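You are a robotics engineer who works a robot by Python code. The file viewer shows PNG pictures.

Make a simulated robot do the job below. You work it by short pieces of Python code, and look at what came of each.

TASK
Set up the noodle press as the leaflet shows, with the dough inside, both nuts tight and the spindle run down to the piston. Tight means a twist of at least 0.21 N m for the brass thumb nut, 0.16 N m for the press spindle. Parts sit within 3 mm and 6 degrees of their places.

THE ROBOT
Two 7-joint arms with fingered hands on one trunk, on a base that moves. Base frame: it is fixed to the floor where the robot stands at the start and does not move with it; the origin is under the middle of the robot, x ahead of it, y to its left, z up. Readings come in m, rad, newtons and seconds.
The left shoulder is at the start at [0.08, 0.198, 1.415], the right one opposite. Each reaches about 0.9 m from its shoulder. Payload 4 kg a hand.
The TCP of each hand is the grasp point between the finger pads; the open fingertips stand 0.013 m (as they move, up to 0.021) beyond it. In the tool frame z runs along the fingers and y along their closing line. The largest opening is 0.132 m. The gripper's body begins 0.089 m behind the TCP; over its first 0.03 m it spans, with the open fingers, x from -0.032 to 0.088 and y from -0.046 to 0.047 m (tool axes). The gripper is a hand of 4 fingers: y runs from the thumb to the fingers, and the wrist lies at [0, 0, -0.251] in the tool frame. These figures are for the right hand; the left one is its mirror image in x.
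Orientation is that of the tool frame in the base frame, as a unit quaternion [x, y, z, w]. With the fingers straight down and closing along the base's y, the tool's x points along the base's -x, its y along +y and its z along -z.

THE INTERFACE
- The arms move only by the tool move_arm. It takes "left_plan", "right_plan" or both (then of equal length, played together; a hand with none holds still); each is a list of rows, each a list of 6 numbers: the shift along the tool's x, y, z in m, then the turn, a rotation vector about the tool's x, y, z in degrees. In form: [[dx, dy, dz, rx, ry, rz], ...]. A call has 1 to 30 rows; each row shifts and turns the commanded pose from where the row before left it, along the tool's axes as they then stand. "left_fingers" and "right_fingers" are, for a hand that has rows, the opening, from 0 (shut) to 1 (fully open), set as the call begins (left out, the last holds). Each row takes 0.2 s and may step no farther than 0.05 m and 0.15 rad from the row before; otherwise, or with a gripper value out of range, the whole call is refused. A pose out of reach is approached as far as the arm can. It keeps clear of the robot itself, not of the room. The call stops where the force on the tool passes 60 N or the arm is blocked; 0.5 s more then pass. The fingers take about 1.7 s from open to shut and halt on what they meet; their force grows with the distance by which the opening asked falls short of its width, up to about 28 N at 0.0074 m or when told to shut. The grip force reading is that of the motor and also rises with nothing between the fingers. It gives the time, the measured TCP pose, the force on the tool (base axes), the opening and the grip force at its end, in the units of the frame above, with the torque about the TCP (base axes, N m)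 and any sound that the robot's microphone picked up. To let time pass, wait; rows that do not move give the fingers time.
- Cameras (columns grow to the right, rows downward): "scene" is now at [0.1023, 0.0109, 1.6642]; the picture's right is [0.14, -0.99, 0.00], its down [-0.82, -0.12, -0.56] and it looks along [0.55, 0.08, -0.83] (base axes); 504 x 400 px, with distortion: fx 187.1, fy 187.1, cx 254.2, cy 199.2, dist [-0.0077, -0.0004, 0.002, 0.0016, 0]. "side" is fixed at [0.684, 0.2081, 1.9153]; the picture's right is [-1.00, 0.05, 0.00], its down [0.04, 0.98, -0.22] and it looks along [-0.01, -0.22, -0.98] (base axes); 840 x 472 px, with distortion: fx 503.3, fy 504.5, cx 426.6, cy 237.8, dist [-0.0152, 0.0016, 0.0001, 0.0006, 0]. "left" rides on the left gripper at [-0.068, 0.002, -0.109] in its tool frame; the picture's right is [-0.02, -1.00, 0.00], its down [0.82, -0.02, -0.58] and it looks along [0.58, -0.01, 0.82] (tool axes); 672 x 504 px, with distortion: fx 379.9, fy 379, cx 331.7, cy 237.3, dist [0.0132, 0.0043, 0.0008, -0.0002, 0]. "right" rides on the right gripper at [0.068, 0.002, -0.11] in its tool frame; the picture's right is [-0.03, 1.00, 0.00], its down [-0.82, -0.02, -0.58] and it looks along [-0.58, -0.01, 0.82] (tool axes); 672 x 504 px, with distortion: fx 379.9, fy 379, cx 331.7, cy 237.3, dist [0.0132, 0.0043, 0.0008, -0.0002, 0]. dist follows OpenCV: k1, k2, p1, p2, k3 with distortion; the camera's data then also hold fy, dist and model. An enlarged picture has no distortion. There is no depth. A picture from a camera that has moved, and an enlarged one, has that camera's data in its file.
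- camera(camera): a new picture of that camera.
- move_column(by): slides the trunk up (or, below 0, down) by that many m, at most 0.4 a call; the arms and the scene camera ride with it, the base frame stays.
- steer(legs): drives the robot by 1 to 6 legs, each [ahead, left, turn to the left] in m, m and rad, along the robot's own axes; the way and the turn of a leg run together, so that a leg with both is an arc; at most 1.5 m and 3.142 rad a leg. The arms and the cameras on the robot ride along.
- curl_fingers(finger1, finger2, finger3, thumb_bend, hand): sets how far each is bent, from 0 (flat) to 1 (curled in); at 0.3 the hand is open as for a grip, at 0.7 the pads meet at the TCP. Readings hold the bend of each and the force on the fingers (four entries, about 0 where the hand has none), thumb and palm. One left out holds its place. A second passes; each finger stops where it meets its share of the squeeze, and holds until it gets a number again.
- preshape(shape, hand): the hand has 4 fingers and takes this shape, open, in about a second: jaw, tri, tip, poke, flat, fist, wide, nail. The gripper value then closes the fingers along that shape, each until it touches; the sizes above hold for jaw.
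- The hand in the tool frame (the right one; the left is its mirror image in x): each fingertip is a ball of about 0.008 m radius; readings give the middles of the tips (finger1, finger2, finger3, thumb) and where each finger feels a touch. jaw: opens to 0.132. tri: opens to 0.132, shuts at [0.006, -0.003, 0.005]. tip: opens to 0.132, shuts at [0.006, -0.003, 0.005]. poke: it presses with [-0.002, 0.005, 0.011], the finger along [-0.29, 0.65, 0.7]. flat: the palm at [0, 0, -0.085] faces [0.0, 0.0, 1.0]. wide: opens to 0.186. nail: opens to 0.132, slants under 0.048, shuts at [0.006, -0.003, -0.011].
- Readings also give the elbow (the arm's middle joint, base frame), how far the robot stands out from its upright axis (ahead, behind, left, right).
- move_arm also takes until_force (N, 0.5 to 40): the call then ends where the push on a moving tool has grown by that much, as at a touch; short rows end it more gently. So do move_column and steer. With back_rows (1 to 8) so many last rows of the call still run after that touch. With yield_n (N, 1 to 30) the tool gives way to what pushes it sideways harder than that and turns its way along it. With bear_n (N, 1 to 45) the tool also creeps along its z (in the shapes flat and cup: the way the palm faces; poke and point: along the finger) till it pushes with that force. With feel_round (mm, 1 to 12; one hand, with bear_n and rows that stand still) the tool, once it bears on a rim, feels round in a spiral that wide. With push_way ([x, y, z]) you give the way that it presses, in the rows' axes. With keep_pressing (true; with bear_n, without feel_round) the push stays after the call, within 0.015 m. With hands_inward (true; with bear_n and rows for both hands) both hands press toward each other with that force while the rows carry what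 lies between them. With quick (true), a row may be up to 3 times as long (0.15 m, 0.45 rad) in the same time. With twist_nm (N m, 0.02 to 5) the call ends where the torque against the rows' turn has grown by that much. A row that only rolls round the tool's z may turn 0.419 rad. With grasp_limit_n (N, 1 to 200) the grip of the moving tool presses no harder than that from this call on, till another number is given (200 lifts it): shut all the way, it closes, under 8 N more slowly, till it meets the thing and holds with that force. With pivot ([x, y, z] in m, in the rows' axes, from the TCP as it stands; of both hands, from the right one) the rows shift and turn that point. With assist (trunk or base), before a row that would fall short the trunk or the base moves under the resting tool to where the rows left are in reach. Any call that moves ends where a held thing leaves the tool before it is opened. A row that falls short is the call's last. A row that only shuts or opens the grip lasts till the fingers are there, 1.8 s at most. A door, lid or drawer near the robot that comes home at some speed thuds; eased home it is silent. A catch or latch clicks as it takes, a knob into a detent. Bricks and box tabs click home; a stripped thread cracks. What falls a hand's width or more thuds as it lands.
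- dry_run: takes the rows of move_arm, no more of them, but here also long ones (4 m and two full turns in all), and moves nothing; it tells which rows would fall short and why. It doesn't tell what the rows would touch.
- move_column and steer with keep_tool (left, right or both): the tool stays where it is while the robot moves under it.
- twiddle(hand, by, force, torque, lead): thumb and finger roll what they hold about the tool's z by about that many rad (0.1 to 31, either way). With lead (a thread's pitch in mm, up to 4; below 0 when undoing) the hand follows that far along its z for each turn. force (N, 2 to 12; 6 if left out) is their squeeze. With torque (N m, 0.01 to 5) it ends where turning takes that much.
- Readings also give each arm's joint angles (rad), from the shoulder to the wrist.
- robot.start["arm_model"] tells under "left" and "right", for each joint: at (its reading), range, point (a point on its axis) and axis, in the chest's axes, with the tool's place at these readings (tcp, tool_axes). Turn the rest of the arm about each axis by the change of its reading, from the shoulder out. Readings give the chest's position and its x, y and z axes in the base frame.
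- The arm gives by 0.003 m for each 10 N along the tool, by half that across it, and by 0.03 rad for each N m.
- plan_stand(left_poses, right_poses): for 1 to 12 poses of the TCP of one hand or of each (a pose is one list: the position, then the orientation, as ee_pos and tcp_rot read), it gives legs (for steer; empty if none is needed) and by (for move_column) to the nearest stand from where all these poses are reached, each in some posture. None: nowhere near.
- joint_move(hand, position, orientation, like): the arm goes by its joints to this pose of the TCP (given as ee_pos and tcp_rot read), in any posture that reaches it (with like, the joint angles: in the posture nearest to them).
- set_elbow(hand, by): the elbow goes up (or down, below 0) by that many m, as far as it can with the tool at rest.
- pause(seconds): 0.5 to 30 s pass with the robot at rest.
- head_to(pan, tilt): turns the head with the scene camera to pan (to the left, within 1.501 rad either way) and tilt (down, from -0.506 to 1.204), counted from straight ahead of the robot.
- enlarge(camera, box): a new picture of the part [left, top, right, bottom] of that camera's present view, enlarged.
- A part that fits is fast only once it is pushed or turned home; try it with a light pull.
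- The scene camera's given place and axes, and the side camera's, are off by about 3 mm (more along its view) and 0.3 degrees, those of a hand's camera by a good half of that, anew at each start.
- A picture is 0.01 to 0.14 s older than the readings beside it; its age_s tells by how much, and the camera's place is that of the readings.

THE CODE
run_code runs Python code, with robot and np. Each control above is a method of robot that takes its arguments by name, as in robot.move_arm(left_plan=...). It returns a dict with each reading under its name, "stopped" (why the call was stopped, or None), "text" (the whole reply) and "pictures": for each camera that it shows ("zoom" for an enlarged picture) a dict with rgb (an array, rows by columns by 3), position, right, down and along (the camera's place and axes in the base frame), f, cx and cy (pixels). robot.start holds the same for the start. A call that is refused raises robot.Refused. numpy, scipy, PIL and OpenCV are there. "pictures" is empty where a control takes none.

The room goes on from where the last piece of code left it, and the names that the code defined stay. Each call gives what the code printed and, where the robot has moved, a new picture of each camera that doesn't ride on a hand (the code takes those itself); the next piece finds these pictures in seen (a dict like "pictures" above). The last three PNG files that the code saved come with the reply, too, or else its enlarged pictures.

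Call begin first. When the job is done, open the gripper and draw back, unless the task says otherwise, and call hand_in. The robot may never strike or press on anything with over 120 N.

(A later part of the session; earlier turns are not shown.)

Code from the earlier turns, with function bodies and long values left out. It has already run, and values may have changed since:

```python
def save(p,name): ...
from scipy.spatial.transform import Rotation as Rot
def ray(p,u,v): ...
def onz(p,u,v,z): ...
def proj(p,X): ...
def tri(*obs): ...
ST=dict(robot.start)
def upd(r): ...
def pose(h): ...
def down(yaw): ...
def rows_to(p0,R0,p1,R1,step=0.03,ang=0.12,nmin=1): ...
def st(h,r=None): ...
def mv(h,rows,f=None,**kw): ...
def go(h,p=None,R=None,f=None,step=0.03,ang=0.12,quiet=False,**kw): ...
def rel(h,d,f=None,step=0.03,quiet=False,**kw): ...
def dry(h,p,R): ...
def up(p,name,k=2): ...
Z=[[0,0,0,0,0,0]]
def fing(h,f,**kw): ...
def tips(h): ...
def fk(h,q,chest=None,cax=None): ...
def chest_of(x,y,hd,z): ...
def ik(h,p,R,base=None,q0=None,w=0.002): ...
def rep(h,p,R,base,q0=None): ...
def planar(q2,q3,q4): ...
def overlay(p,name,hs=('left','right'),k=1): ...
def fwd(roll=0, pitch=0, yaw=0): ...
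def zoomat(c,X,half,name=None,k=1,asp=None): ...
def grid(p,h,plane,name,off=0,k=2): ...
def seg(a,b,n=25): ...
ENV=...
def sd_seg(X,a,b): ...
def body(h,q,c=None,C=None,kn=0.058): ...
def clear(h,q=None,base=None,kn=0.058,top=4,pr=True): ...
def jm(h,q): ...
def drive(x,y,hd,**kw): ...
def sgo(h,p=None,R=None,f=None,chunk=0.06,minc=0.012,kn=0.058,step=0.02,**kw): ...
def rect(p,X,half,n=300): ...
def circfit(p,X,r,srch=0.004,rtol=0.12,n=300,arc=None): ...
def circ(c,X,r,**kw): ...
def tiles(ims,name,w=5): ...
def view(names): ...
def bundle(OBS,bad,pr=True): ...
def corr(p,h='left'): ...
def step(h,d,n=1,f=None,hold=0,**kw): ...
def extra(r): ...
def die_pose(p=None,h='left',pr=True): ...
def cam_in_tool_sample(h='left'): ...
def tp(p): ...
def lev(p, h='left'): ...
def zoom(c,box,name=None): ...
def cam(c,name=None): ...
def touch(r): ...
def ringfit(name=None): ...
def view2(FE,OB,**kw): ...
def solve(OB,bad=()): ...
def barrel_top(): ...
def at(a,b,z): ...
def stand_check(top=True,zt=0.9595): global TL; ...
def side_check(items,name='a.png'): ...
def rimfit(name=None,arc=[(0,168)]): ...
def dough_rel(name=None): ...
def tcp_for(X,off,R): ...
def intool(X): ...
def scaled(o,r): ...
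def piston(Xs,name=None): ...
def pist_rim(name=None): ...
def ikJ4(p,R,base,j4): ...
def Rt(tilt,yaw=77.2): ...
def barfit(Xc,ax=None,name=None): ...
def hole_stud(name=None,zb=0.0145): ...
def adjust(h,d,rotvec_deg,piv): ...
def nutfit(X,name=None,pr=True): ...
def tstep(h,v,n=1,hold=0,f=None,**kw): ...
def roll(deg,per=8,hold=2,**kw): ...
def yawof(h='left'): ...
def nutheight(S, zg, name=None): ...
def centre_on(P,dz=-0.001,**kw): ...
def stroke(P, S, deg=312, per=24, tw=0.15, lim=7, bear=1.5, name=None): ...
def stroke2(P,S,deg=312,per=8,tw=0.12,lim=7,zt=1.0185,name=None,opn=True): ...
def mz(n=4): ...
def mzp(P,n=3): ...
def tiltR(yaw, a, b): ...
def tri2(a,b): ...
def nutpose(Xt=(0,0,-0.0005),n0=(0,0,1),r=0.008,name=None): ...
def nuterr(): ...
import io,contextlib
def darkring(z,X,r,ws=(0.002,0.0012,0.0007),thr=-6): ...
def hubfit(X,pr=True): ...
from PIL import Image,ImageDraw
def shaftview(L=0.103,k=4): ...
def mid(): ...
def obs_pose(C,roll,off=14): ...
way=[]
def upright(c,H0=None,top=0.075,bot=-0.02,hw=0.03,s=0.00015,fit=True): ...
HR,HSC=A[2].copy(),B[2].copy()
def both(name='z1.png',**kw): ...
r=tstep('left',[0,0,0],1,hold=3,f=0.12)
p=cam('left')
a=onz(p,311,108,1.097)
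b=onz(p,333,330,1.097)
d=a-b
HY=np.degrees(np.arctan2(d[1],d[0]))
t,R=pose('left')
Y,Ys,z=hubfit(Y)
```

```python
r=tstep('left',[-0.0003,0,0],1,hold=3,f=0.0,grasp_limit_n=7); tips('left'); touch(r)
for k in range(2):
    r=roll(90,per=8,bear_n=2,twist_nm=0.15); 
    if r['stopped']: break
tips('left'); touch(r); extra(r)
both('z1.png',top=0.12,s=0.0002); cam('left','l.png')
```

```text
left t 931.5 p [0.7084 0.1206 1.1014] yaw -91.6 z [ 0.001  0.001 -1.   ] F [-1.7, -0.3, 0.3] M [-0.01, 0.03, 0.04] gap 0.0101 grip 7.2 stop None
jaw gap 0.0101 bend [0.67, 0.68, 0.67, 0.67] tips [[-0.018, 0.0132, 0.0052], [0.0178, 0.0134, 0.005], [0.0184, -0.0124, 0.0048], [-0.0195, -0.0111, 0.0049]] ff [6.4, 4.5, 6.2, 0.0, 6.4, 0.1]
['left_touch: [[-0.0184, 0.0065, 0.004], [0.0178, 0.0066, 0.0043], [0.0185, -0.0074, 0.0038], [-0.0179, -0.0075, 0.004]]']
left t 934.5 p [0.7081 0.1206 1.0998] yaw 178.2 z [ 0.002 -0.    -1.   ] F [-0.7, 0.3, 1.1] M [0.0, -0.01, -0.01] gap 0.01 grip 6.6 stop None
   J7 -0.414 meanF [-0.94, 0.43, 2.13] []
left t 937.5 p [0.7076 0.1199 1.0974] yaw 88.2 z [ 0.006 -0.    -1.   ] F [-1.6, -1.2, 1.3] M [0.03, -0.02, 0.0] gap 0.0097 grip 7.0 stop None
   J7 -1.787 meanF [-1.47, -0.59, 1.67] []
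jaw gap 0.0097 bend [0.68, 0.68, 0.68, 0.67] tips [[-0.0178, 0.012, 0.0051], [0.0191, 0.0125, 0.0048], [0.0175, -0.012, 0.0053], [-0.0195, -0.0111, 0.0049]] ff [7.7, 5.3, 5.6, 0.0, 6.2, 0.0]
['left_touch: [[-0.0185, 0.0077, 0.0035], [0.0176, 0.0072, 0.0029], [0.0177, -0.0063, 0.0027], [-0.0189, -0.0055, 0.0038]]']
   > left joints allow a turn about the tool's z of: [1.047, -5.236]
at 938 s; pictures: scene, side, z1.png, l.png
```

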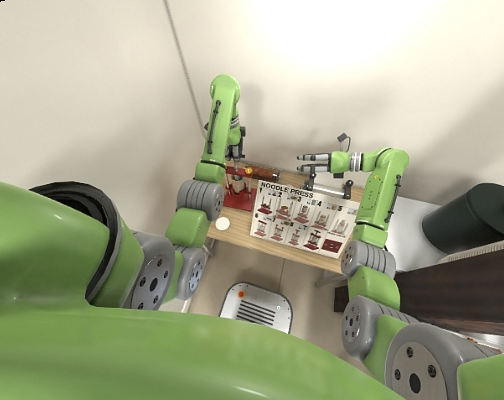

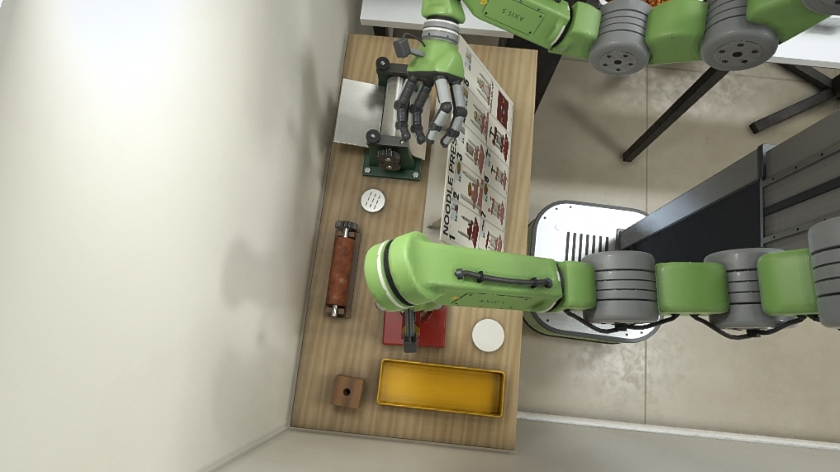

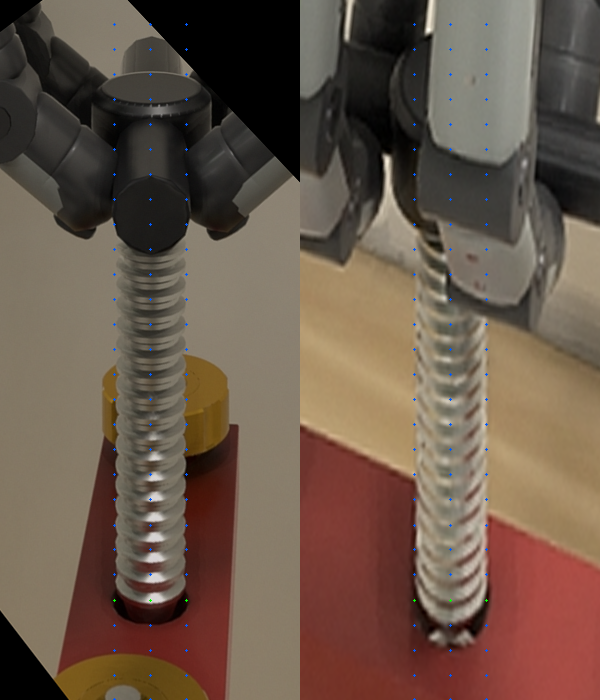

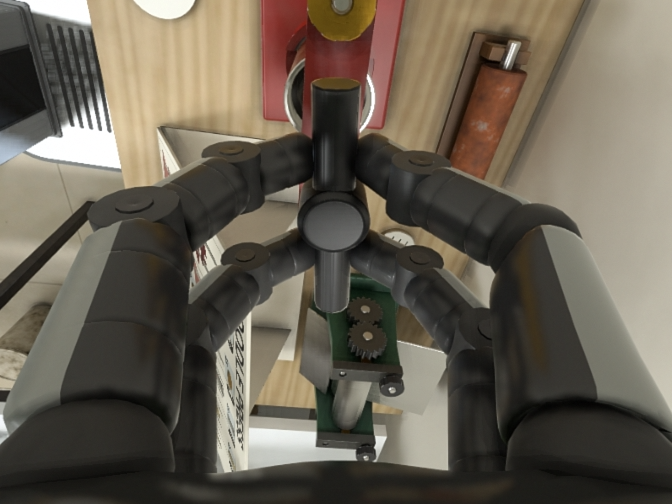

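```python
HT=1.1050; HY=-91.6
def sp_open():
    tstep('left',[0,0,0],1,hold=2,f=0.26)
    t,R=pose('left');step('left',[0,0,HT+0.021-t[2]],3)
def sp_grip(lim=7,hy=None):
    hy=HY if hy is None else hy
    back=(hy-yawof())%360
    if 2<back<350: roll(-back,per=24,hold=1)
    t,R=pose('left');go('left',np.array([0.7078,0.1207,t[2]]),down(hy),quiet=True)
    Y,Ys,z=hubfit(np.array([0.7078,0.1207,HT]))
    if np.linalg.norm(Y[:2]-[0.7078,0.1207])>0.003: Y=np.array([0.7078,0.1207,HT])
    t,R=pose('left');r=step('left',np.array([Y[0],Y[1],HT-0.0042])-t,5,hold=1,until_force=3)
    if r['stopped']: return r
    r=tstep('left',[0,0,0],1,hold=2,f=0.0,grasp_limit_n=lim); tips('left'); touch(r)
    return r
def sp_turn(deg=180,per=8,tw=0.12):
    global HT
    n=int(np.ceil(deg/per));y0=yawof()
    r=mv('left',[[0,0,0.004*deg/360/n,0,0,deg/n]]*n+Z*2,twist_nm=tw);st('left')
    d=(y0-yawof()+5)%360-5;HT-=0.004*d/360;print('   turned',round(d,1),'HT',round(HT,4),'meanF',r.get('left_mean force'));extra(r);return r
for k in range(3):
    sp_open();r=sp_grip()
    if r['stopped']: break
    r=sp_turn()
    if r['stopped']: break
both('z1.png',top=0.12,s=0.0002); cam('left','l.png')
```

```text
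left t 939.3 p [0.709  0.1205 1.0969] yaw 88.4 z [ 0.004 -0.001 -1.   ] F [-1.1, -0.1, 0.1] M [0.01, -0.01, 0.0] gap 0.0335 grip 0.1 stop None
left t 940.3 p [0.7084 0.1207 1.1255] yaw 88.4 z [ 0.004 -0.001 -1.   ] F [0.1, -0.8, 0.5] M [-0.02, 0.01, 0.0] gap 0.0335 grip 0.0 stop None
left t 942.4 p [0.7088 0.1205 1.1268] yaw -91.3 z [ 0.  0. -1.] F [-0.3, 0.6, -0.9] M [-0.01, -0.05, 0.01] gap 0.0332 grip 0.0 stop None
   J7 1.063 meanF None []
hub [0.7085 0.1184 1.105 ] r 0.00995 53 0.038 in tool [-0.0009 -0.0001  0.0209] scaled [0.7085 0.1189 1.104 ] [-0.0004 -0.0001  0.0219]
left t 944.5 p [0.7073 0.1195 1.1013] yaw -91.6 z [ 0.  0. -1.] F [-1.1, -0.5, -0.1] M [0.0, 0.01, -0.01] gap 0.0332 grip 0.0 stop None
left t 946.3 p [0.7074 0.1196 1.101 ] yaw -91.6 z [ 0.  0. -1.] F [-0.3, 0.1, 0.2] M [0.0, 0.0, -0.01] gap 0.0092 grip 7.2 stop None
jaw gap 0.0092 bend [0.67, 0.67, 0.67, 0.67] tips [[-0.0176, 0.0132, 0.0049], [0.018, 0.0136, 0.0047], [0.0181, -0.0114, 0.0053], [-0.0183, -0.0117, 0.0044]] ff [6.7, 6.1, 5.7, 0.0, 6.7, 0.1]
['left_touch: [[-0.0177, 0.0069, 0.0053], [0.0192, 0.0068, 0.006], [0.0179, -0.0073, 0.0048], [-0.0189, -0.0068, 0.0046]]']
left t 951.6 p [0.7084 0.1201 1.0997] yaw 87.9 z [ 0.003  0.003 -1.   ] F [2.8, 3.3, 1.0] M [0.0, -0.04, 0.06] gap 0.0097 grip 6.9 stop None
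   turned 180.5 HT 1.103 meanF [2.36, 2.7, -0.04]
   > left joints allow a turn about the tool's z of: [1.047, -5.236]
left t 953.3 p [0.7082 0.1186 1.0998] yaw 88.2 z [ 0.     0.003 -1.   ] F [-0.8, 0.3, 0.1] M [0.0, -0.01, 0.02] gap 0.0331 grip 0.1 stop None
left t 954.3 p [0.7069 0.1184 1.1234] yaw 88.1 z [ 0.     0.003 -1.   ] F [0.6, 0.5, -0.3] M [-0.01, -0.01, -0.01] gap 0.0326 grip 0.0 stop None
left t 956.3 p [0.7088 0.1202 1.1223] yaw -91.5 z [ 0.003 -0.    -1.   ] F [0.1, 0.3, 0.0] M [-0.02, 0.01, 0.03] gap 0.0326 grip 0.0 stop None
   J7 0.983 meanF None []
hub [0.7083 0.1207 1.103 ] r 0.01005 51 0.026 in tool [0.0002 0.0012 0.021 ] scaled [0.7083 0.1205 1.1034] [0.     0.0012 0.0206]
left t 958.1 p [0.7061 0.1201 1.0976] yaw -91.8 z [ 0.001 -0.001 -1.   ] F [-0.3, 0.3, -0.2] M [0.01, -0.02, 0.0] gap 0.0326 grip 0.1 stop None
left t 959.9 p [0.7064 0.1201 1.0972] yaw -91.8 z [-0.    -0.003 -1.   ] F [-0.1, -0.5, -0.4] M [-0.04, 0.02, 0.02] gap 0.008 grip 6.8 stop None
jaw gap 0.008 bend [0.67, 0.67, 0.67, 0.68] tips [[-0.0184, 0.0128, 0.0052], [0.0177, 0.0132, 0.0046], [0.0181, -0.012, 0.0049], [-0.0186, -0.0107, 0.0044]] ff [6.9, 6.3, 6.1, 0.0, 7.2, 0.0]
['left_touch: [[-0.0192, 0.0078, 0.0049], [0.0182, 0.0068, 0.0036], [0.0191, -0.0069, 0.0047], [-0.0194, -0.0061, 0.0054]]']
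left t 965.1 p [0.7087 0.1215 1.0964] yaw 88.1 z [-0.004  0.004 -1.   ] F [4.3, 2.2, 0.0] M [0.0, -0.02, 0.01] gap 0.0088 grip 6.9 stop None
   turned 180.2 HT 1.101 meanF [4.14, 1.87, -0.3]
   > left joints allow a turn about the tool's z of: [1.047, -5.236]
left t 967.2 p [0.7074 0.1211 1.0974] yaw 88.1 z [-0.004  0.004 -1.   ] F [0.4, -0.1, -0.1] M [0.02, 0.0, 0.02] gap 0.0335 grip 0.0 stop None
left t 968.2 p [0.7071 0.1199 1.1207] yaw 88.1 z [-0.004  0.004 -1.   ] F [0.4, 0.1, 0.3] M [-0.01, 0.03, -0.01] gap 0.0335 grip 0.1 stop None
left t 970.5 p [0.7079 0.1212 1.123 ] yaw -91.6 z [-0.001 -0.001 -1.   ] F [0.1, 0.7, -0.1] M [-0.01, 0.05, 0.0] gap 0.0335 grip 0.0 stop None
   J7 0.967 meanF None []
hub [0.7074 0.1204 1.101 ] r 0.01006 54 0.042 in tool [-0.0001  0.0004  0.0197] scaled [0.7074 0.1202 1.1015] [-0.0003  0.0004  0.0192]
left t 973.2 p [0.708  0.121  1.0964] yaw -91.5 z [-0.001 -0.001 -1.   ] F [0.0, -0.7, -0.1] M [0.0, 0.05, 0.03] gap 0.0335 grip 0.1 stop None
left t 974.8 p [0.7076 0.1209 1.096 ] yaw -91.5 z [-0.001 -0.001 -1.   ] F [-2.0, -0.2, 0.4] M [-0.01, 0.02, 0.01] gap 0.0076 grip 6.6 stop None
jaw gap 0.0076 bend [0.67, 0.67, 0.67, 0.68] tips [[-0.018, 0.0129, 0.0053], [0.0182, 0.0128, 0.0047], [0.0184, -0.0121, 0.0054], [-0.0194, -0.0112, 0.0062]] ff [7.2, 5.6, 6.3, 0.1, 7.8, 0.0]
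['left_touch: [[-0.0191, 0.0075, 0.0051], [0.0176, 0.0068, 0.0052], [0.0183, -0.0058, 0.0049], [-0.019, -0.0063, 0.0048]]']
left t 979.9 p [0.7076 0.1203 1.0939] yaw 88.2 z [ 0.001  0.004 -1.   ] F [0.1, 3.1, 0.9] M [0.01, 0.0, 0.05] gap 0.0078 grip 7.0 stop None
   turned 180.3 HT 1.099 meanF [1.02, 2.82, 0.26]
   > left joints allow a turn about the tool's z of: [1.047, -5.236]
at 980 s; pictures: scene, side, z1.png, l.png
```

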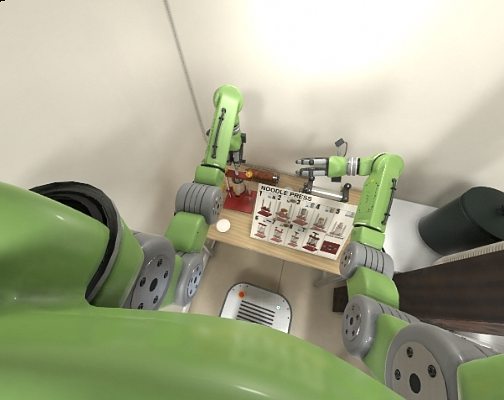

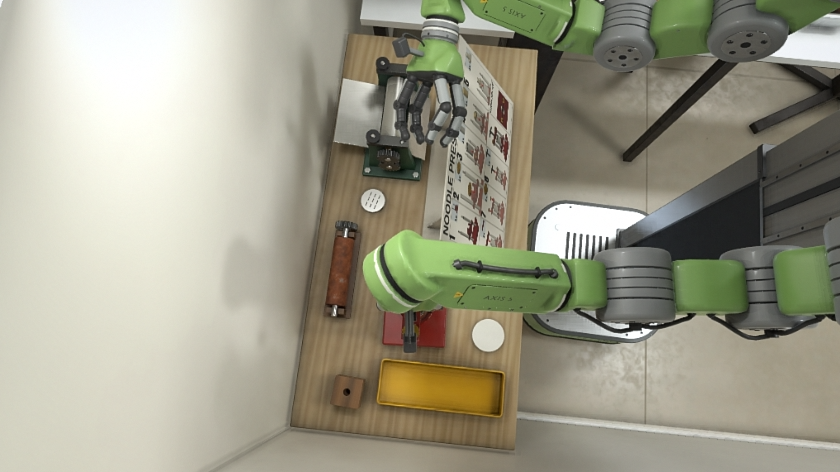

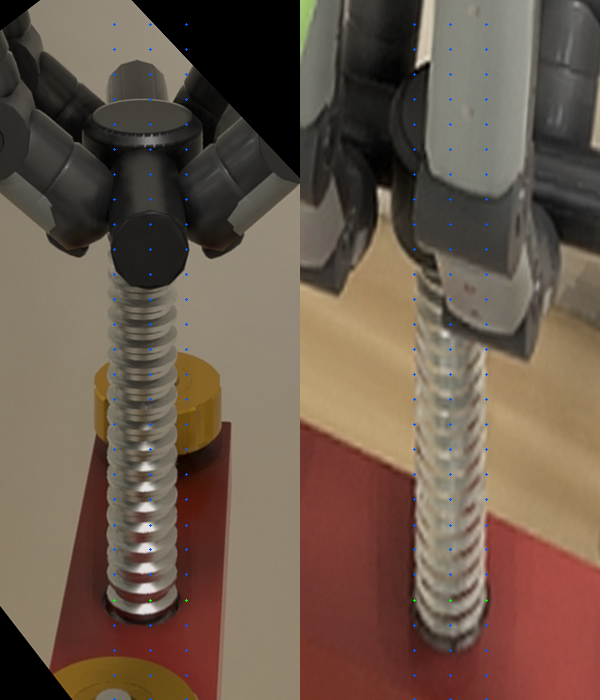

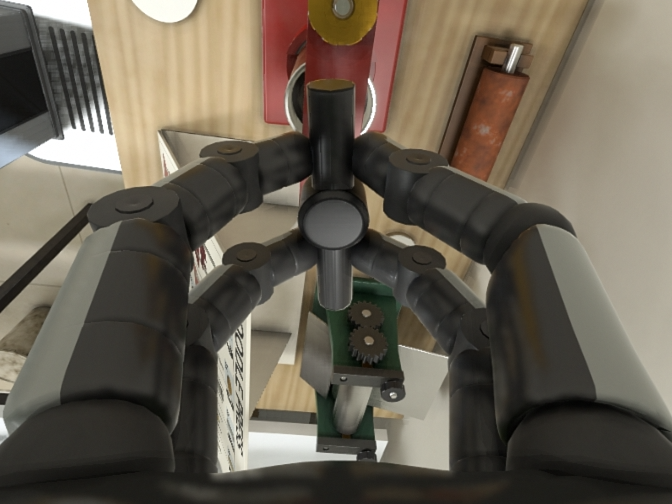

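```python
def quiet_stroke(**kw):
    buf=io.StringIO()
    with contextlib.redirect_stdout(buf):
        sp_open();r=sp_grip()
        if not r['stopped']: r=sp_turn(**kw)
    L=buf.getvalue().split('\n')
    print('\n'.join([l for l in L if l.startswith('hub') or 'stop stopped' in l or ('   >' in l and 'joints allow' not in l)]+[l for l in L if l.startswith('left t')][-1:]+[l for l in L if 'turned' in l]))
    return r
for k in range(6):
    r=quiet_stroke()
    if r['stopped']: break
both('z1.png',top=0.10,bot=-0.06,s=0.00022); cam('left','l.png')
```

```text
hub [0.7069 0.1203 1.099 ] r 0.01002 53 0.038 in tool [ 0.0001 -0.0008  0.0215] scaled [0.7069 0.1203 1.0991] [ 0.0001 -0.0008  0.0214]
left t 994.4 p [0.7089 0.1207 1.0931] yaw 88.5 z [ 0.001  0.004 -1.   ] F [1.9, 2.2, 0.6] M [0.01, 0.0, 0.04] gap 0.0064 grip 7.1 stop None
   turned 180.2 HT 1.097 meanF [2.2, 2.88, 0.33]
hub [0.7089 0.1202 1.097 ] r 0.00992 64 0.262 in tool [0.0006 0.0009 0.0182] scaled [0.7089 0.1209 1.0958] [0.0012 0.0009 0.0195]
left t 1009.6 p [0.7074 0.12   1.0954] yaw 87.9 z [ 0.004  0.001 -1.   ] F [1.4, 1.5, 4.1] M [0.0, -0.02, 0.04] gap 0.0094 grip 7.4 stop None
   turned 180.2 HT 1.095 meanF [1.81, 0.86, 4.58]
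hub [0.7077 0.1203 1.095 ] r 0.00996 61 0.217 in tool [-0.0004 -0.      0.0189] scaled [0.7077 0.1207 1.0942] [ 0.0001 -0.      0.0197]
left t 1024.7 p [0.7081 0.1212 1.0887] yaw 88.4 z [-0.006 -0.008 -1.   ] F [0.4, -0.9, 0.7] M [-0.01, 0.0, 0.04] gap 0.012 grip 6.6 stop None
   turned 180.0 HT 1.093 meanF [-0.2, -1.01, -0.03]
hub [0.7082 0.1197 1.093 ] r 0.00958 64 0.151 in tool [-0.0011  0.0004  0.0191] scaled [0.7082 0.1229 1.087 ] [0.002  0.0003 0.0251]
left t 1038.7 p [0.709  0.1213 1.0879] yaw 88.1 z [-0.    -0.003 -1.   ] F [-3.9, -0.5, 0.6] M [0.01, 0.04, 0.04] gap 0.0076 grip 7.2 stop None
   turned 180.2 HT 1.091 meanF [-3.29, 0.32, -0.05]
hub [0.7078 0.1207 1.091 ] r 0.01005 50 0.034 in tool [-0.0002  0.0013  0.0199] scaled [0.7078 0.1205 1.0914] [-0.0005  0.0013  0.0195]
left t 1052.6 p [0.7077 0.1214 1.085 ] yaw 88.5 z [-0.001  0.004 -1.   ] F [-1.8, 1.3, 1.2] M [0.01, 0.06, 0.04] gap 0.0109 grip 7.2 stop None
   turned 179.7 HT 1.089 meanF [-2.3, 0.52, 1.55]
hub [0.7084 0.1207 1.089 ] r 0.00998 60 0.274 in tool [0.0012 0.0016 0.0222] scaled [0.7084 0.121  1.0885] [0.0015 0.0016 0.0227]
left t 1067.1 p [0.7075 0.1208 1.0819] yaw 98.3 z [-0.006 -0.    -1.   ] F [0.3, 0.5, 0.1] M [0.0, 0.01, -0.06] gap 0.0126 grip 6.7 stop stopped in row 24 (left hand): the torque grew by the amount asked; the commanded pose is now the measured one
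   > stopped in row 24 (left hand): the torque grew by the amount asked; the commanded pose is now the measured one
left t 1067.1 p [0.7075 0.1208 1.0819] yaw 98.3 z [-0.006 -0.    -1.   ] F [0.3, 0.5, 0.1] M [0.0, 0.01, -0.06] gap 0.0126 grip 6.7 stop stopped in row 24 (left hand): the torque grew by the amount asked; the commanded pose is now the measured one
   turned 170.1 HT 1.0871 meanF None
at 1067 s; pictures: scene, side, z1.png, l.png
```

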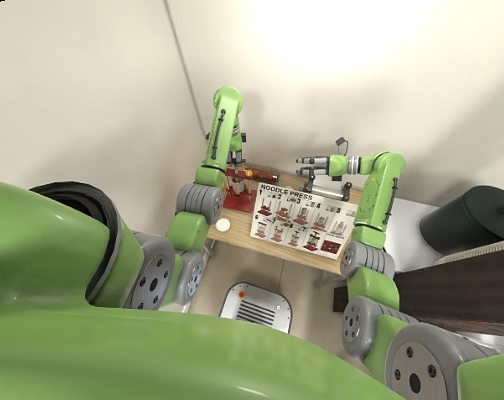

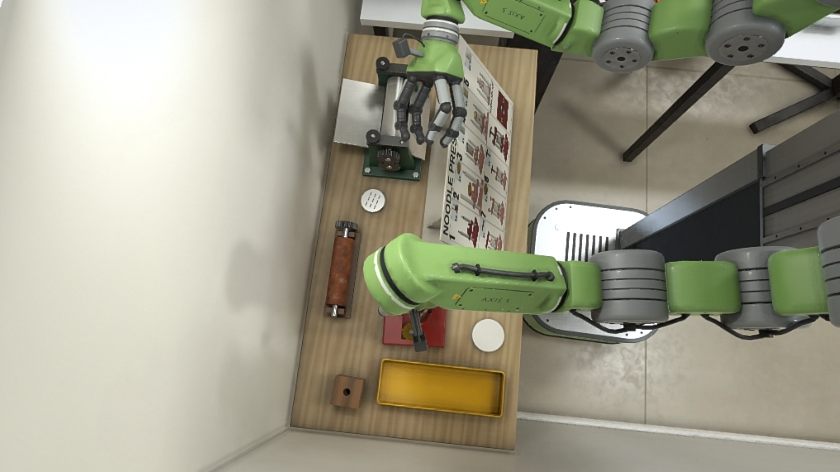

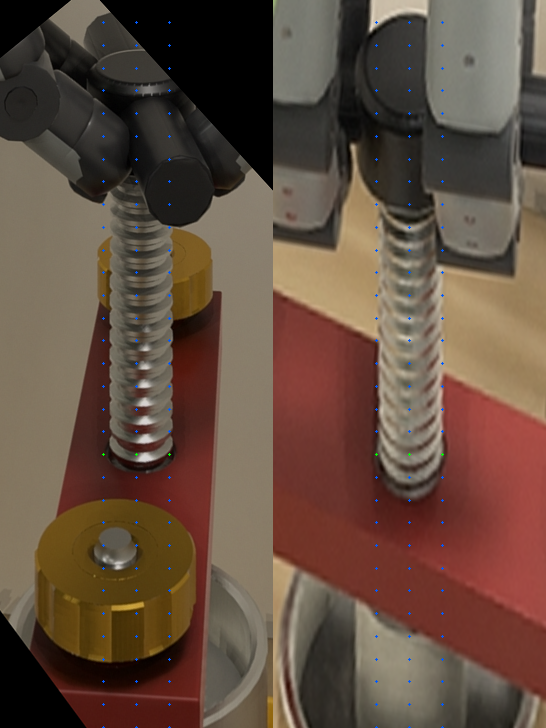

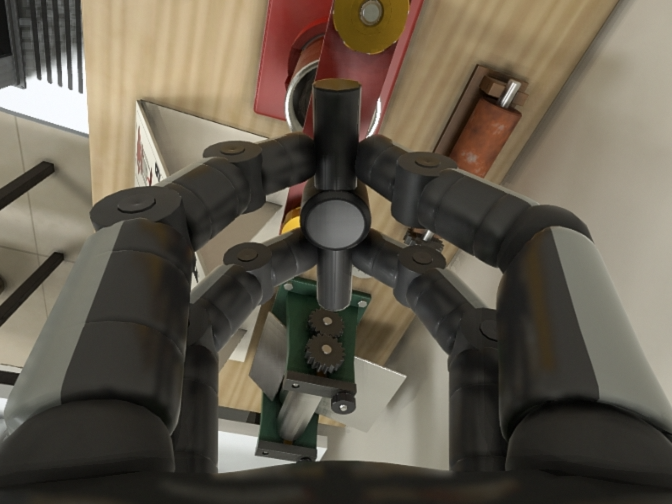

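```python
print(mz(3))
y0=yawof()
for k in range(6):
    r=mv('left',[[0,0,0.00002,0,0,2]]*3,twist_nm=0.25);st('left');m=mz(3);print(m[0],ST['left_finger_gap'],[l for l in r['text'].split('\n') if not l.startswith(('time','left','right','trunk','robot x','stands','chest','head'))])
    if r['stopped'] or m[0][2]>0.2: break
tips('left');touch(r)
cam('left','l.png')
```

```text
(array([-0.017, -0.003, -0.04 ]), array([-0.04, -0.05, -0.03]))
left t 1069.7 p [0.7076 0.1209 1.0821] yaw 92.6 z [-0.001  0.001 -1.   ] F [0.0, 0.7, 0.3] M [-0.01, -0.03, 0.22] gap 0.0124 grip 6.9 stop None
[ 0.03  -0.003  0.19 ] 0.0106 []
left t 1072.2 p [0.7078 0.1208 1.0822] yaw 86.8 z [ 0.     0.003 -1.   ] F [0.1, 0.5, 0.6] M [0.03, -0.01, 0.31] gap 0.0103 grip 7.2 stop None
[-0.003 -0.02   0.303] 0.0109 []
jaw gap 0.0109 bend [0.66, 0.69, 0.65, 0.67] tips [[-0.0184, 0.0153, 0.0048], [0.0176, 0.0101, 0.0044], [0.0176, -0.0151, 0.0064], [-0.0175, -0.0114, 0.0036]] ff [8.8, 3.4, 9.0, 0.1, 3.9, 0.0]
['left_touch: [[-0.0193, 0.0082, 0.0046], [0.0182, 0.0033, 0.0045], [0.0194, -0.0103, 0.0058], [-0.0184, -0.0047, 0.0038]]']
at 1074 s; pictures: scene, side, l.png
```

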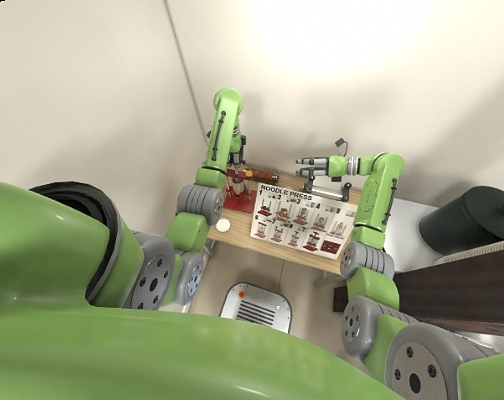

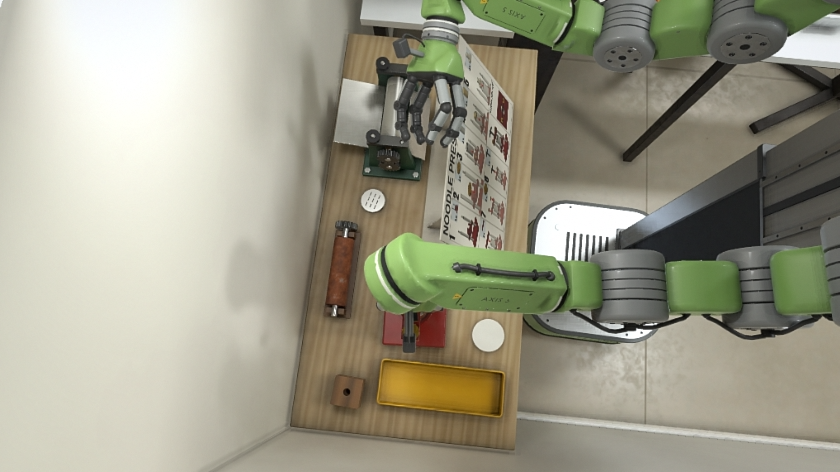

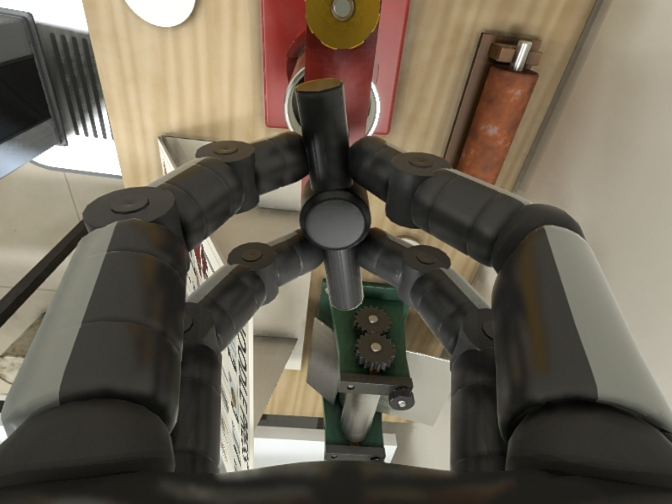

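```python
r=tstep('left',[0,0,0],1,hold=3,f=0.35); extra(r)
step('left',[0,0,0.05],5,hold=1)
p=cam('left','l.png');a=zoomat('left',np.array([0.7078,0.1207,1.08]),0.06,'z2.png')
Y,Ys,z=hubfit(np.array([0.7078,0.1207,1.087]))
both('z1.png',top=0.10,bot=-0.06,s=0.00022)
# plan a low look under the bar with the left camera
TG=np.array([0.7075,0.121,0.983])
def look_pose(az,dist,el,tilt):
    u=np.array([np.cos(np.radians(az)),np.sin(np.radians(az)),0]);C=TG+dist*(u*np.cos(np.radians(el))+np.array([0,0,np.sin(np.radians(el))]))
    R=Rot.from_rotvec(np.radians(tilt)*np.cross([0,0,1],u))*down(az)
    return C-R.apply([-0.068,0.002,-0.109]),R
ENV['spindle']=(np.vstack([np.linspace([0.7078,0.1207,1.0],[0.7078,0.1207,1.08],10)]+[np.linspace([0.7078,0.076,1.078],[0.7078,0.165,1.078],15)]),0.012)
for base in [(0.10,-0.03,-10,1.42),(0.0,-0.03,-10,1.42),(-0.1,-0.03,-10,1.42)]:
  for az,ti in [(150,45),(170,45),(150,60),(170,60)]:
    p_,R_=look_pose(az,0.26,3,ti);q,e,Pj,_=ik('left',p_,R_,base=base)
    print(base[0],az,ti,p_.round(3),R_.apply([0,0,1]).round(2),'err',round(e,4),q.round(2),'wrist',Pj[5].round(2),'elb',Pj[3].round(2),clear('left',q,base=base,pr=False,kn=0.06))
```

```text
left t 1075.6 p [0.7078 0.1205 1.0824] yaw 86.1 z [-0.001  0.001 -1.   ] F [0.9, 0.7, -0.5] M [-0.01, -0.01, 0.05] gap 0.0458 grip 0.0 stop None
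   > left joints allow a turn about the tool's z of: [1.047, -5.236]
left t 1077.0 p [0.7074 0.1191 1.1327] yaw 86.2 z [-0.001  0.001 -1.   ] F [0.0, -0.1, -0.4] M [0.03, -0.01, 0.02] gap 0.0458 grip 0.0 stop None
hub [0.7079 0.1202 1.087 ] r 0.01 67 0.028 in tool [-0.0011 -0.0005  0.0457] scaled [0.7079 0.1201 1.0868] [-0.001  -0.0005  0.0459]
0.1 150 45 [0.592 0.19  0.968] [ 0.61 -0.35 -0.71] err 0.0001 [ 0.69 -0.84  1.1   1.39  1.13 -1.51 -2.25] wrist [0.44 0.28 1.15] elb [0.17 0.13 1.16] 0.081
0.1 170 45 [0.575 0.146 0.968] [ 0.7  -0.12 -0.71] err 0.0001 [ 0.32 -1.01  0.95  1.69  0.57 -1.05 -1.7 ] wrist [0.4  0.18 1.15] elb [0.1  0.13 1.16] 0.085
0.1 150 60 [0.595 0.188 1.001] [ 0.75 -0.43 -0.5 ] err 0.0001 [ 0.82 -0.89  1.08  1.4   1.43 -1.47 -2.49] wrist [0.41 0.3  1.13] elb [0.16 0.11 1.16] 0.09
0.1 170 60 [0.579 0.146 1.001] [ 0.85 -0.15 -0.5 ] err 0.0001 [ 0.39 -1.1   0.9   1.74  0.79 -0.72 -2.1 ] wrist [0.36 0.18 1.13] elb [0.07 0.12 1.17] 0.1
0.0 150 45 [0.592 0.19  0.968] [ 0.61 -0.35 -0.71] err 0.0 [ 0.55 -0.52  1.13  1.03  1.04 -1.39 -2.18] wrist [0.44 0.28 1.15] elb [0.15 0.17 1.16] 0.081
0.0 170 45 [0.575 0.146 0.968] [ 0.7  -0.12 -0.71] err 0.0001 [ 0.27 -0.71  1.07  1.32  0.53 -1.08 -1.61] wrist [0.4  0.18 1.15] elb [0.09 0.15 1.15] 0.085
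0.0 150 60 [0.595 0.188 1.001] [ 0.75 -0.43 -0.5 ] err 0.0 [ 0.64 -0.58  1.11  1.07  1.31 -1.28 -2.43] wrist [0.41 0.3  1.13] elb [0.13 0.16 1.15] 0.09
0.0 170 60 [0.579 0.146 1.001] [ 0.85 -0.15 -0.5 ] err 0.0001 [ 0.31 -0.81  1.02  1.41  0.64 -0.75 -1.9 ] wrist [0.36 0.18 1.13] elb [0.06 0.14 1.15] 0.1
-0.1 150 45 [0.592 0.19  0.968] [ 0.61 -0.35 -0.71] err 0.0 [ 0.47 -0.09  0.99  0.68  0.98 -1.27 -2.19] wrist [0.44 0.28 1.15] elb [0.15 0.19 1.18] 0.081
-0.1 170 45 [0.575 0.146 0.968] [ 0.7  -0.12 -0.71] err 0.0001 [ 0.24 -0.34  1.06  0.92  0.5  -1.03 -1.61] wrist [0.4  0.18 1.15] elb [0.09 0.16 1.16] 0.085
-0.1 150 60 [0.595 0.188 1.001] [ 0.75 -0.43 -0.5 ] err 0.0 [ 0.53 -0.18  1.    0.74  1.25 -1.15 -2.45] wrist [0.41 0.3  1.13] elb [0.12 0.19 1.17] 0.09
-0.1 170 60 [0.579 0.146 1.001] [ 0.85 -0.15 -0.5 ] err 0.0001 [ 0.27 -0.47  1.05  1.02  0.59 -0.72 -1.86] wrist [0.36 0.18 1.13] elb [0.06 0.15 1.15] 0.1
at 1077 s; pictures: scene, side, l.png, z2.png, z1.png
```

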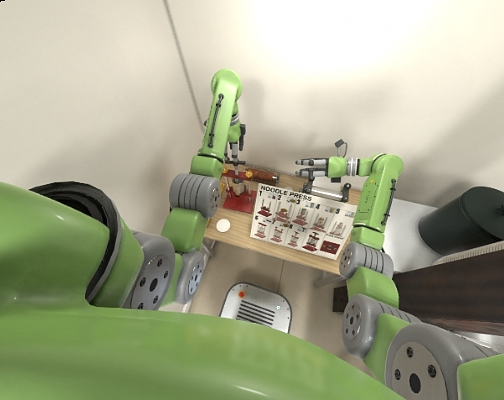

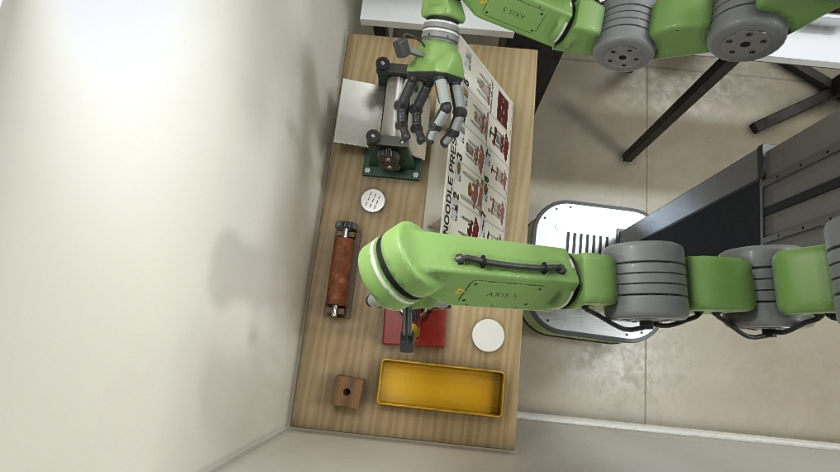

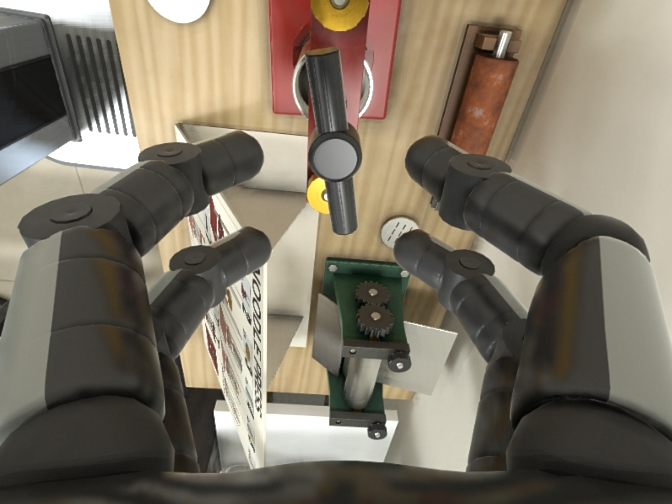

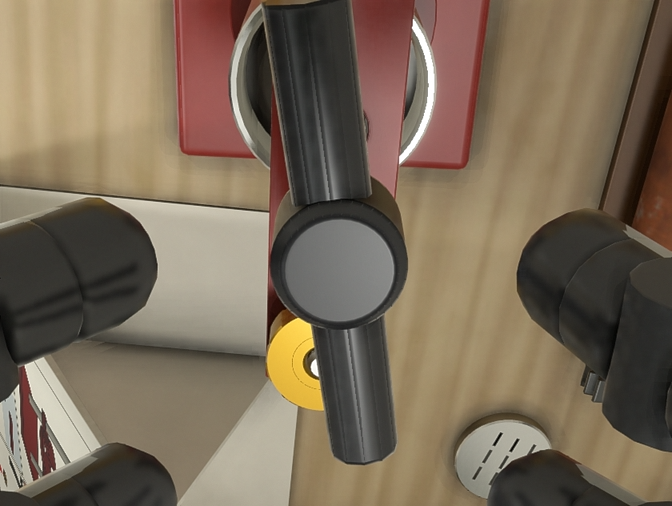

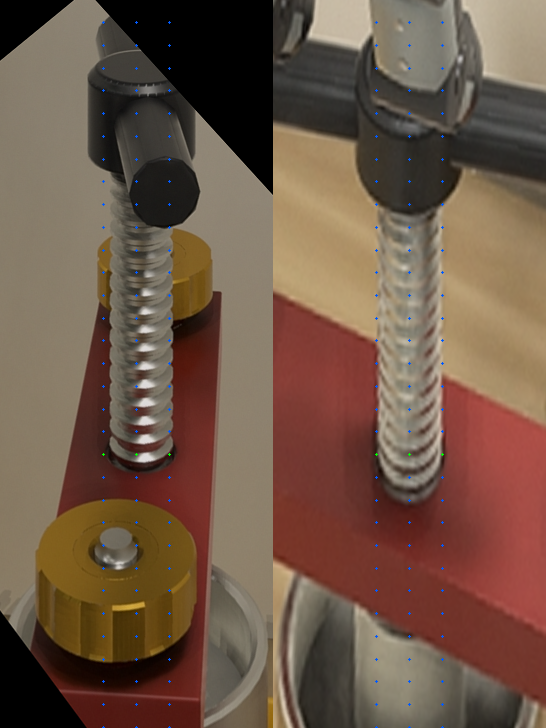

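```python
step('left',[0,0,0.02],2)
for i in (5,3,1):
    t,R,q=way[i]
    r=upd(robot.joint_move(hand='right',position=[float(x) for x in t],orientation=[float(x) for x in R.as_quat()],like=[float(x) for x in q]))
    print(ST['right_ee_pos'],r['stopped'])
    if r['stopped']: break
drive(-0.03,-0.03,-10); st('left')
ok=sgo('left',[0.56,0.16,1.12],down(165),f=0.6,kn=0.065)
p_,R_=look_pose(170,0.27,3,45)
if ok: ok=sgo('left',p_+[0,0,0.07],R_,kn=0.065)
if ok: ok=sgo('left',p_,R_,kn=0.065)
cam('left','l.png')
z=zoomat('left',TG+[0,0,0.02],0.09,'z1.png',k=2)
z=zoomat('left',TG,0.04,'z2.png')
```

```text
left t 1078.5 p [0.7091 0.1213 1.1534] yaw 86.2 z [-0.001  0.001 -1.   ] F [1.0, 0.4, -0.1] M [0.02, -0.01, 0.01] gap 0.0458 grip 0.1 stop None
[0.6733, -0.1186, 1.3156] None
[0.621, -0.1717, 1.4721] None
[0.5506, -0.2591, 1.5578] None
base [-0.0313, -0.028, -0.172] None
left t 1084.3 p [0.5752 0.1208 1.1525] yaw 86.4 z [-0.001  0.001 -1.   ] F [-0.1, 0.2, 0.0] M [-0.04, 0.02, 0.01] gap 0.0459 grip 0.0 stop None
left t 1088.8 p [0.5619 0.1612 1.1185] yaw 165.2 z [-0.002 -0.002 -1.   ] F [0.3, 0.2, -0.7] M [-0.01, 0.03, 0.01] gap 0.0779 grip 0.1 stop None
  q [ 0.19  0.07  1.56  0.33  1.03 -2.56 -0.82] pitch -22 chest z 1.4109 [(0.117, 'g-1-1', 'spindle'), (0.135, 'g-1+1', 'spindle'), (0.137, 'f-1-1', 'spindle'), (0.15, 'g+1-1', 'spindle')]
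left t 1092.0 p [0.5649 0.1508 1.0375] yaw 170.2 z [ 0.698 -0.116 -0.706] F [-0.4, -0.5, 0.5] M [0.03, -0.02, 0.01] gap 0.078 grip 0.0 stop None
  q [ 0.26 -0.69  1.18  1.41  0.58 -1.34 -1.47] pitch -19 chest z 1.413 [(0.119, 'g-1-1', 'spindle'), (0.12, 'g-1+1', 'leaflet'), (0.127, 'g-1-1', 'nutL'), (0.128, 'g+1+1', 'leaflet')]
left t 1093.6 p [0.5659 0.1508 0.9674] yaw 169.7 z [ 0.695 -0.128 -0.707] F [-0.1, -0.2, -0.3] M [0.02, 0.01, -0.03] gap 0.078 grip 0.0 stop None
  q [ 0.27 -0.64  1.03  1.29  0.54 -1.09 -1.62] pitch -7 chest z 1.4246 [(0.092, 'g-1+1', 'leaflet'), (0.1, 'g+1+1', 'leaflet'), (0.115, 'g-1+1', 'barrel'), (0.115, 'g-1-1', 'bar')]
at 1094 s; pictures: scene, side, l.png, z1.png, z2.png
```

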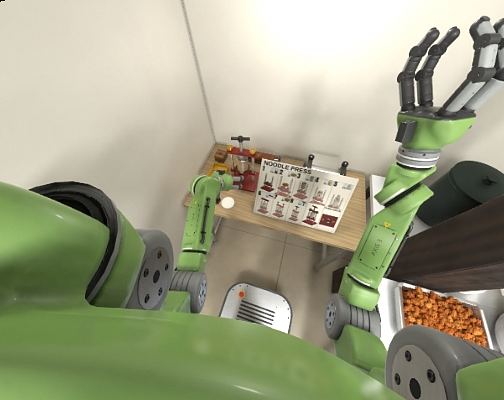

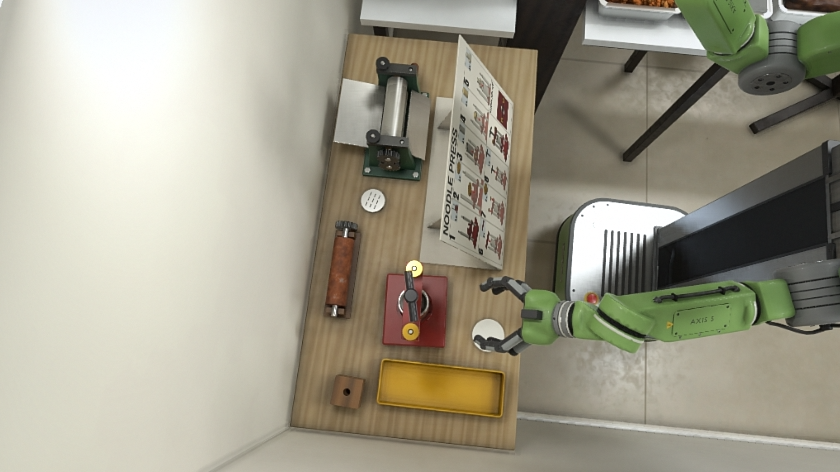

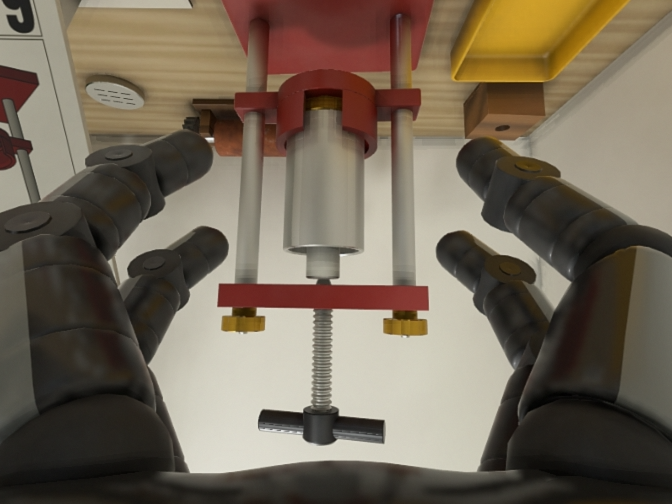

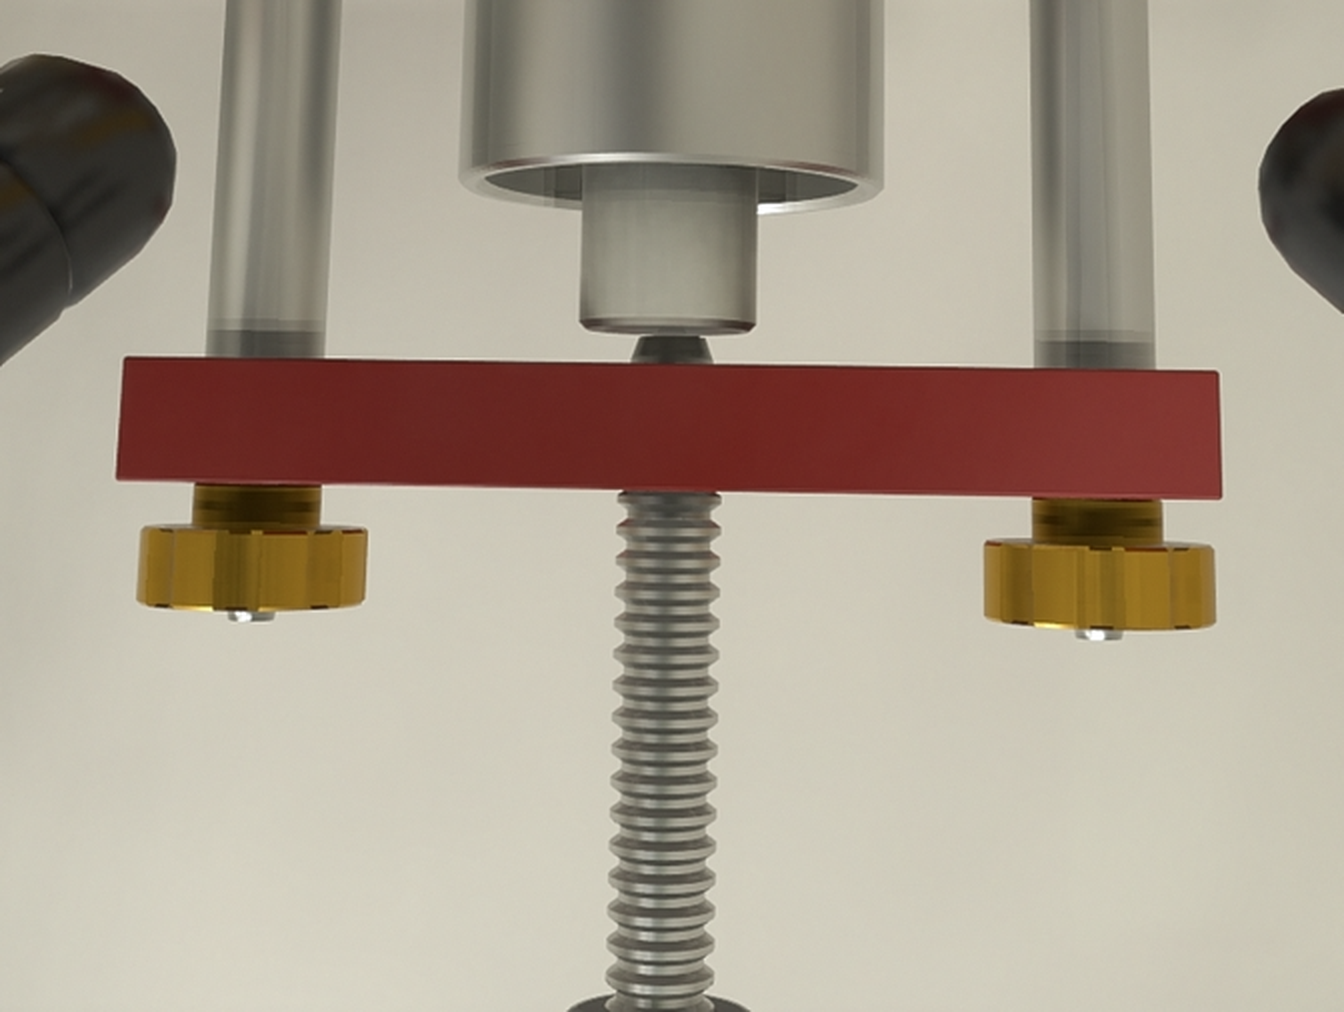

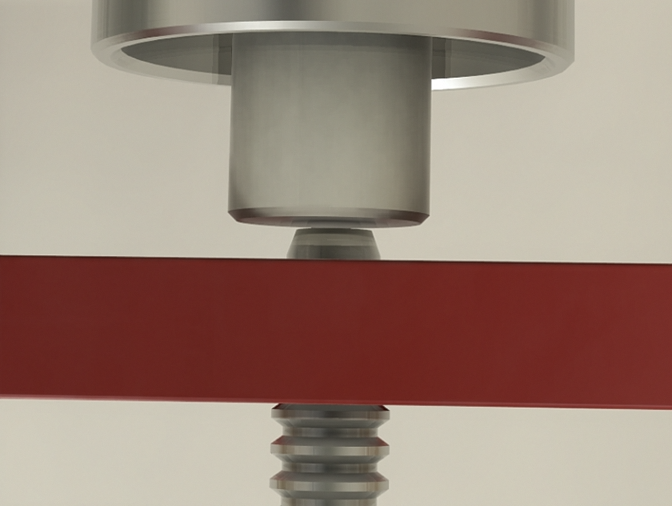

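```python
z=zoomat('left',np.array([0.7075,0.121,0.89]),0.12,None)
Image.fromarray(z['rgb'][::-1,::-1]).save('z3.png')
t,R=pose('left')
ok=sgo('left',t+[-0.06,0.02,0.16],R,f=0.6,kn=0.065)
z=zoom('scene',[250,150,365,241]);up(z,'z1.png',2)
z=zoom('side',[280,20,560,460]);up(z,'z2.png',1)
```

```text
left t 1094.8 p [0.5506 0.1553 1.008 ] yaw 169.7 z [ 0.695 -0.128 -0.707] F [-0.4, 0.4, 0.5] M [0.02, 0.01, -0.01] gap 0.078 grip 0.1 stop stopped in row 3 (left hand): the arm was blocked (arm near the robot's body); the commanded pose is now the measured one
HALT ['stops so far: 1', "stopped in row 3 (left hand): the arm was blocked (arm near the robot's body); the commanded pose is now the measured one"]
left t 1094.8 p [0.5506 0.1553 1.008 ] yaw 169.7 z [ 0.695 -0.128 -0.707] F [-0.4, 0.4, 0.5] M [0.02, 0.01, -0.01] gap 0.078 grip 0.1 stop stopped in row 3 (left hand): the arm was blocked (arm near the robot's body); the commanded pose is now the measured one
  q [ 0.29 -0.72  1.1   1.41  0.58 -1.22 -1.57] pitch -12 chest z 1.4258 [(0.121, 'g-1+1', 'leaflet'), (0.129, 'g+1+1', 'leaflet'), (0.134, 'g-1-1', 'nutL'), (0.137, 'g-1-1', 'bar')]
at 1095 s; pictures: scene, side, z3.png, z1.png, z2.png
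```

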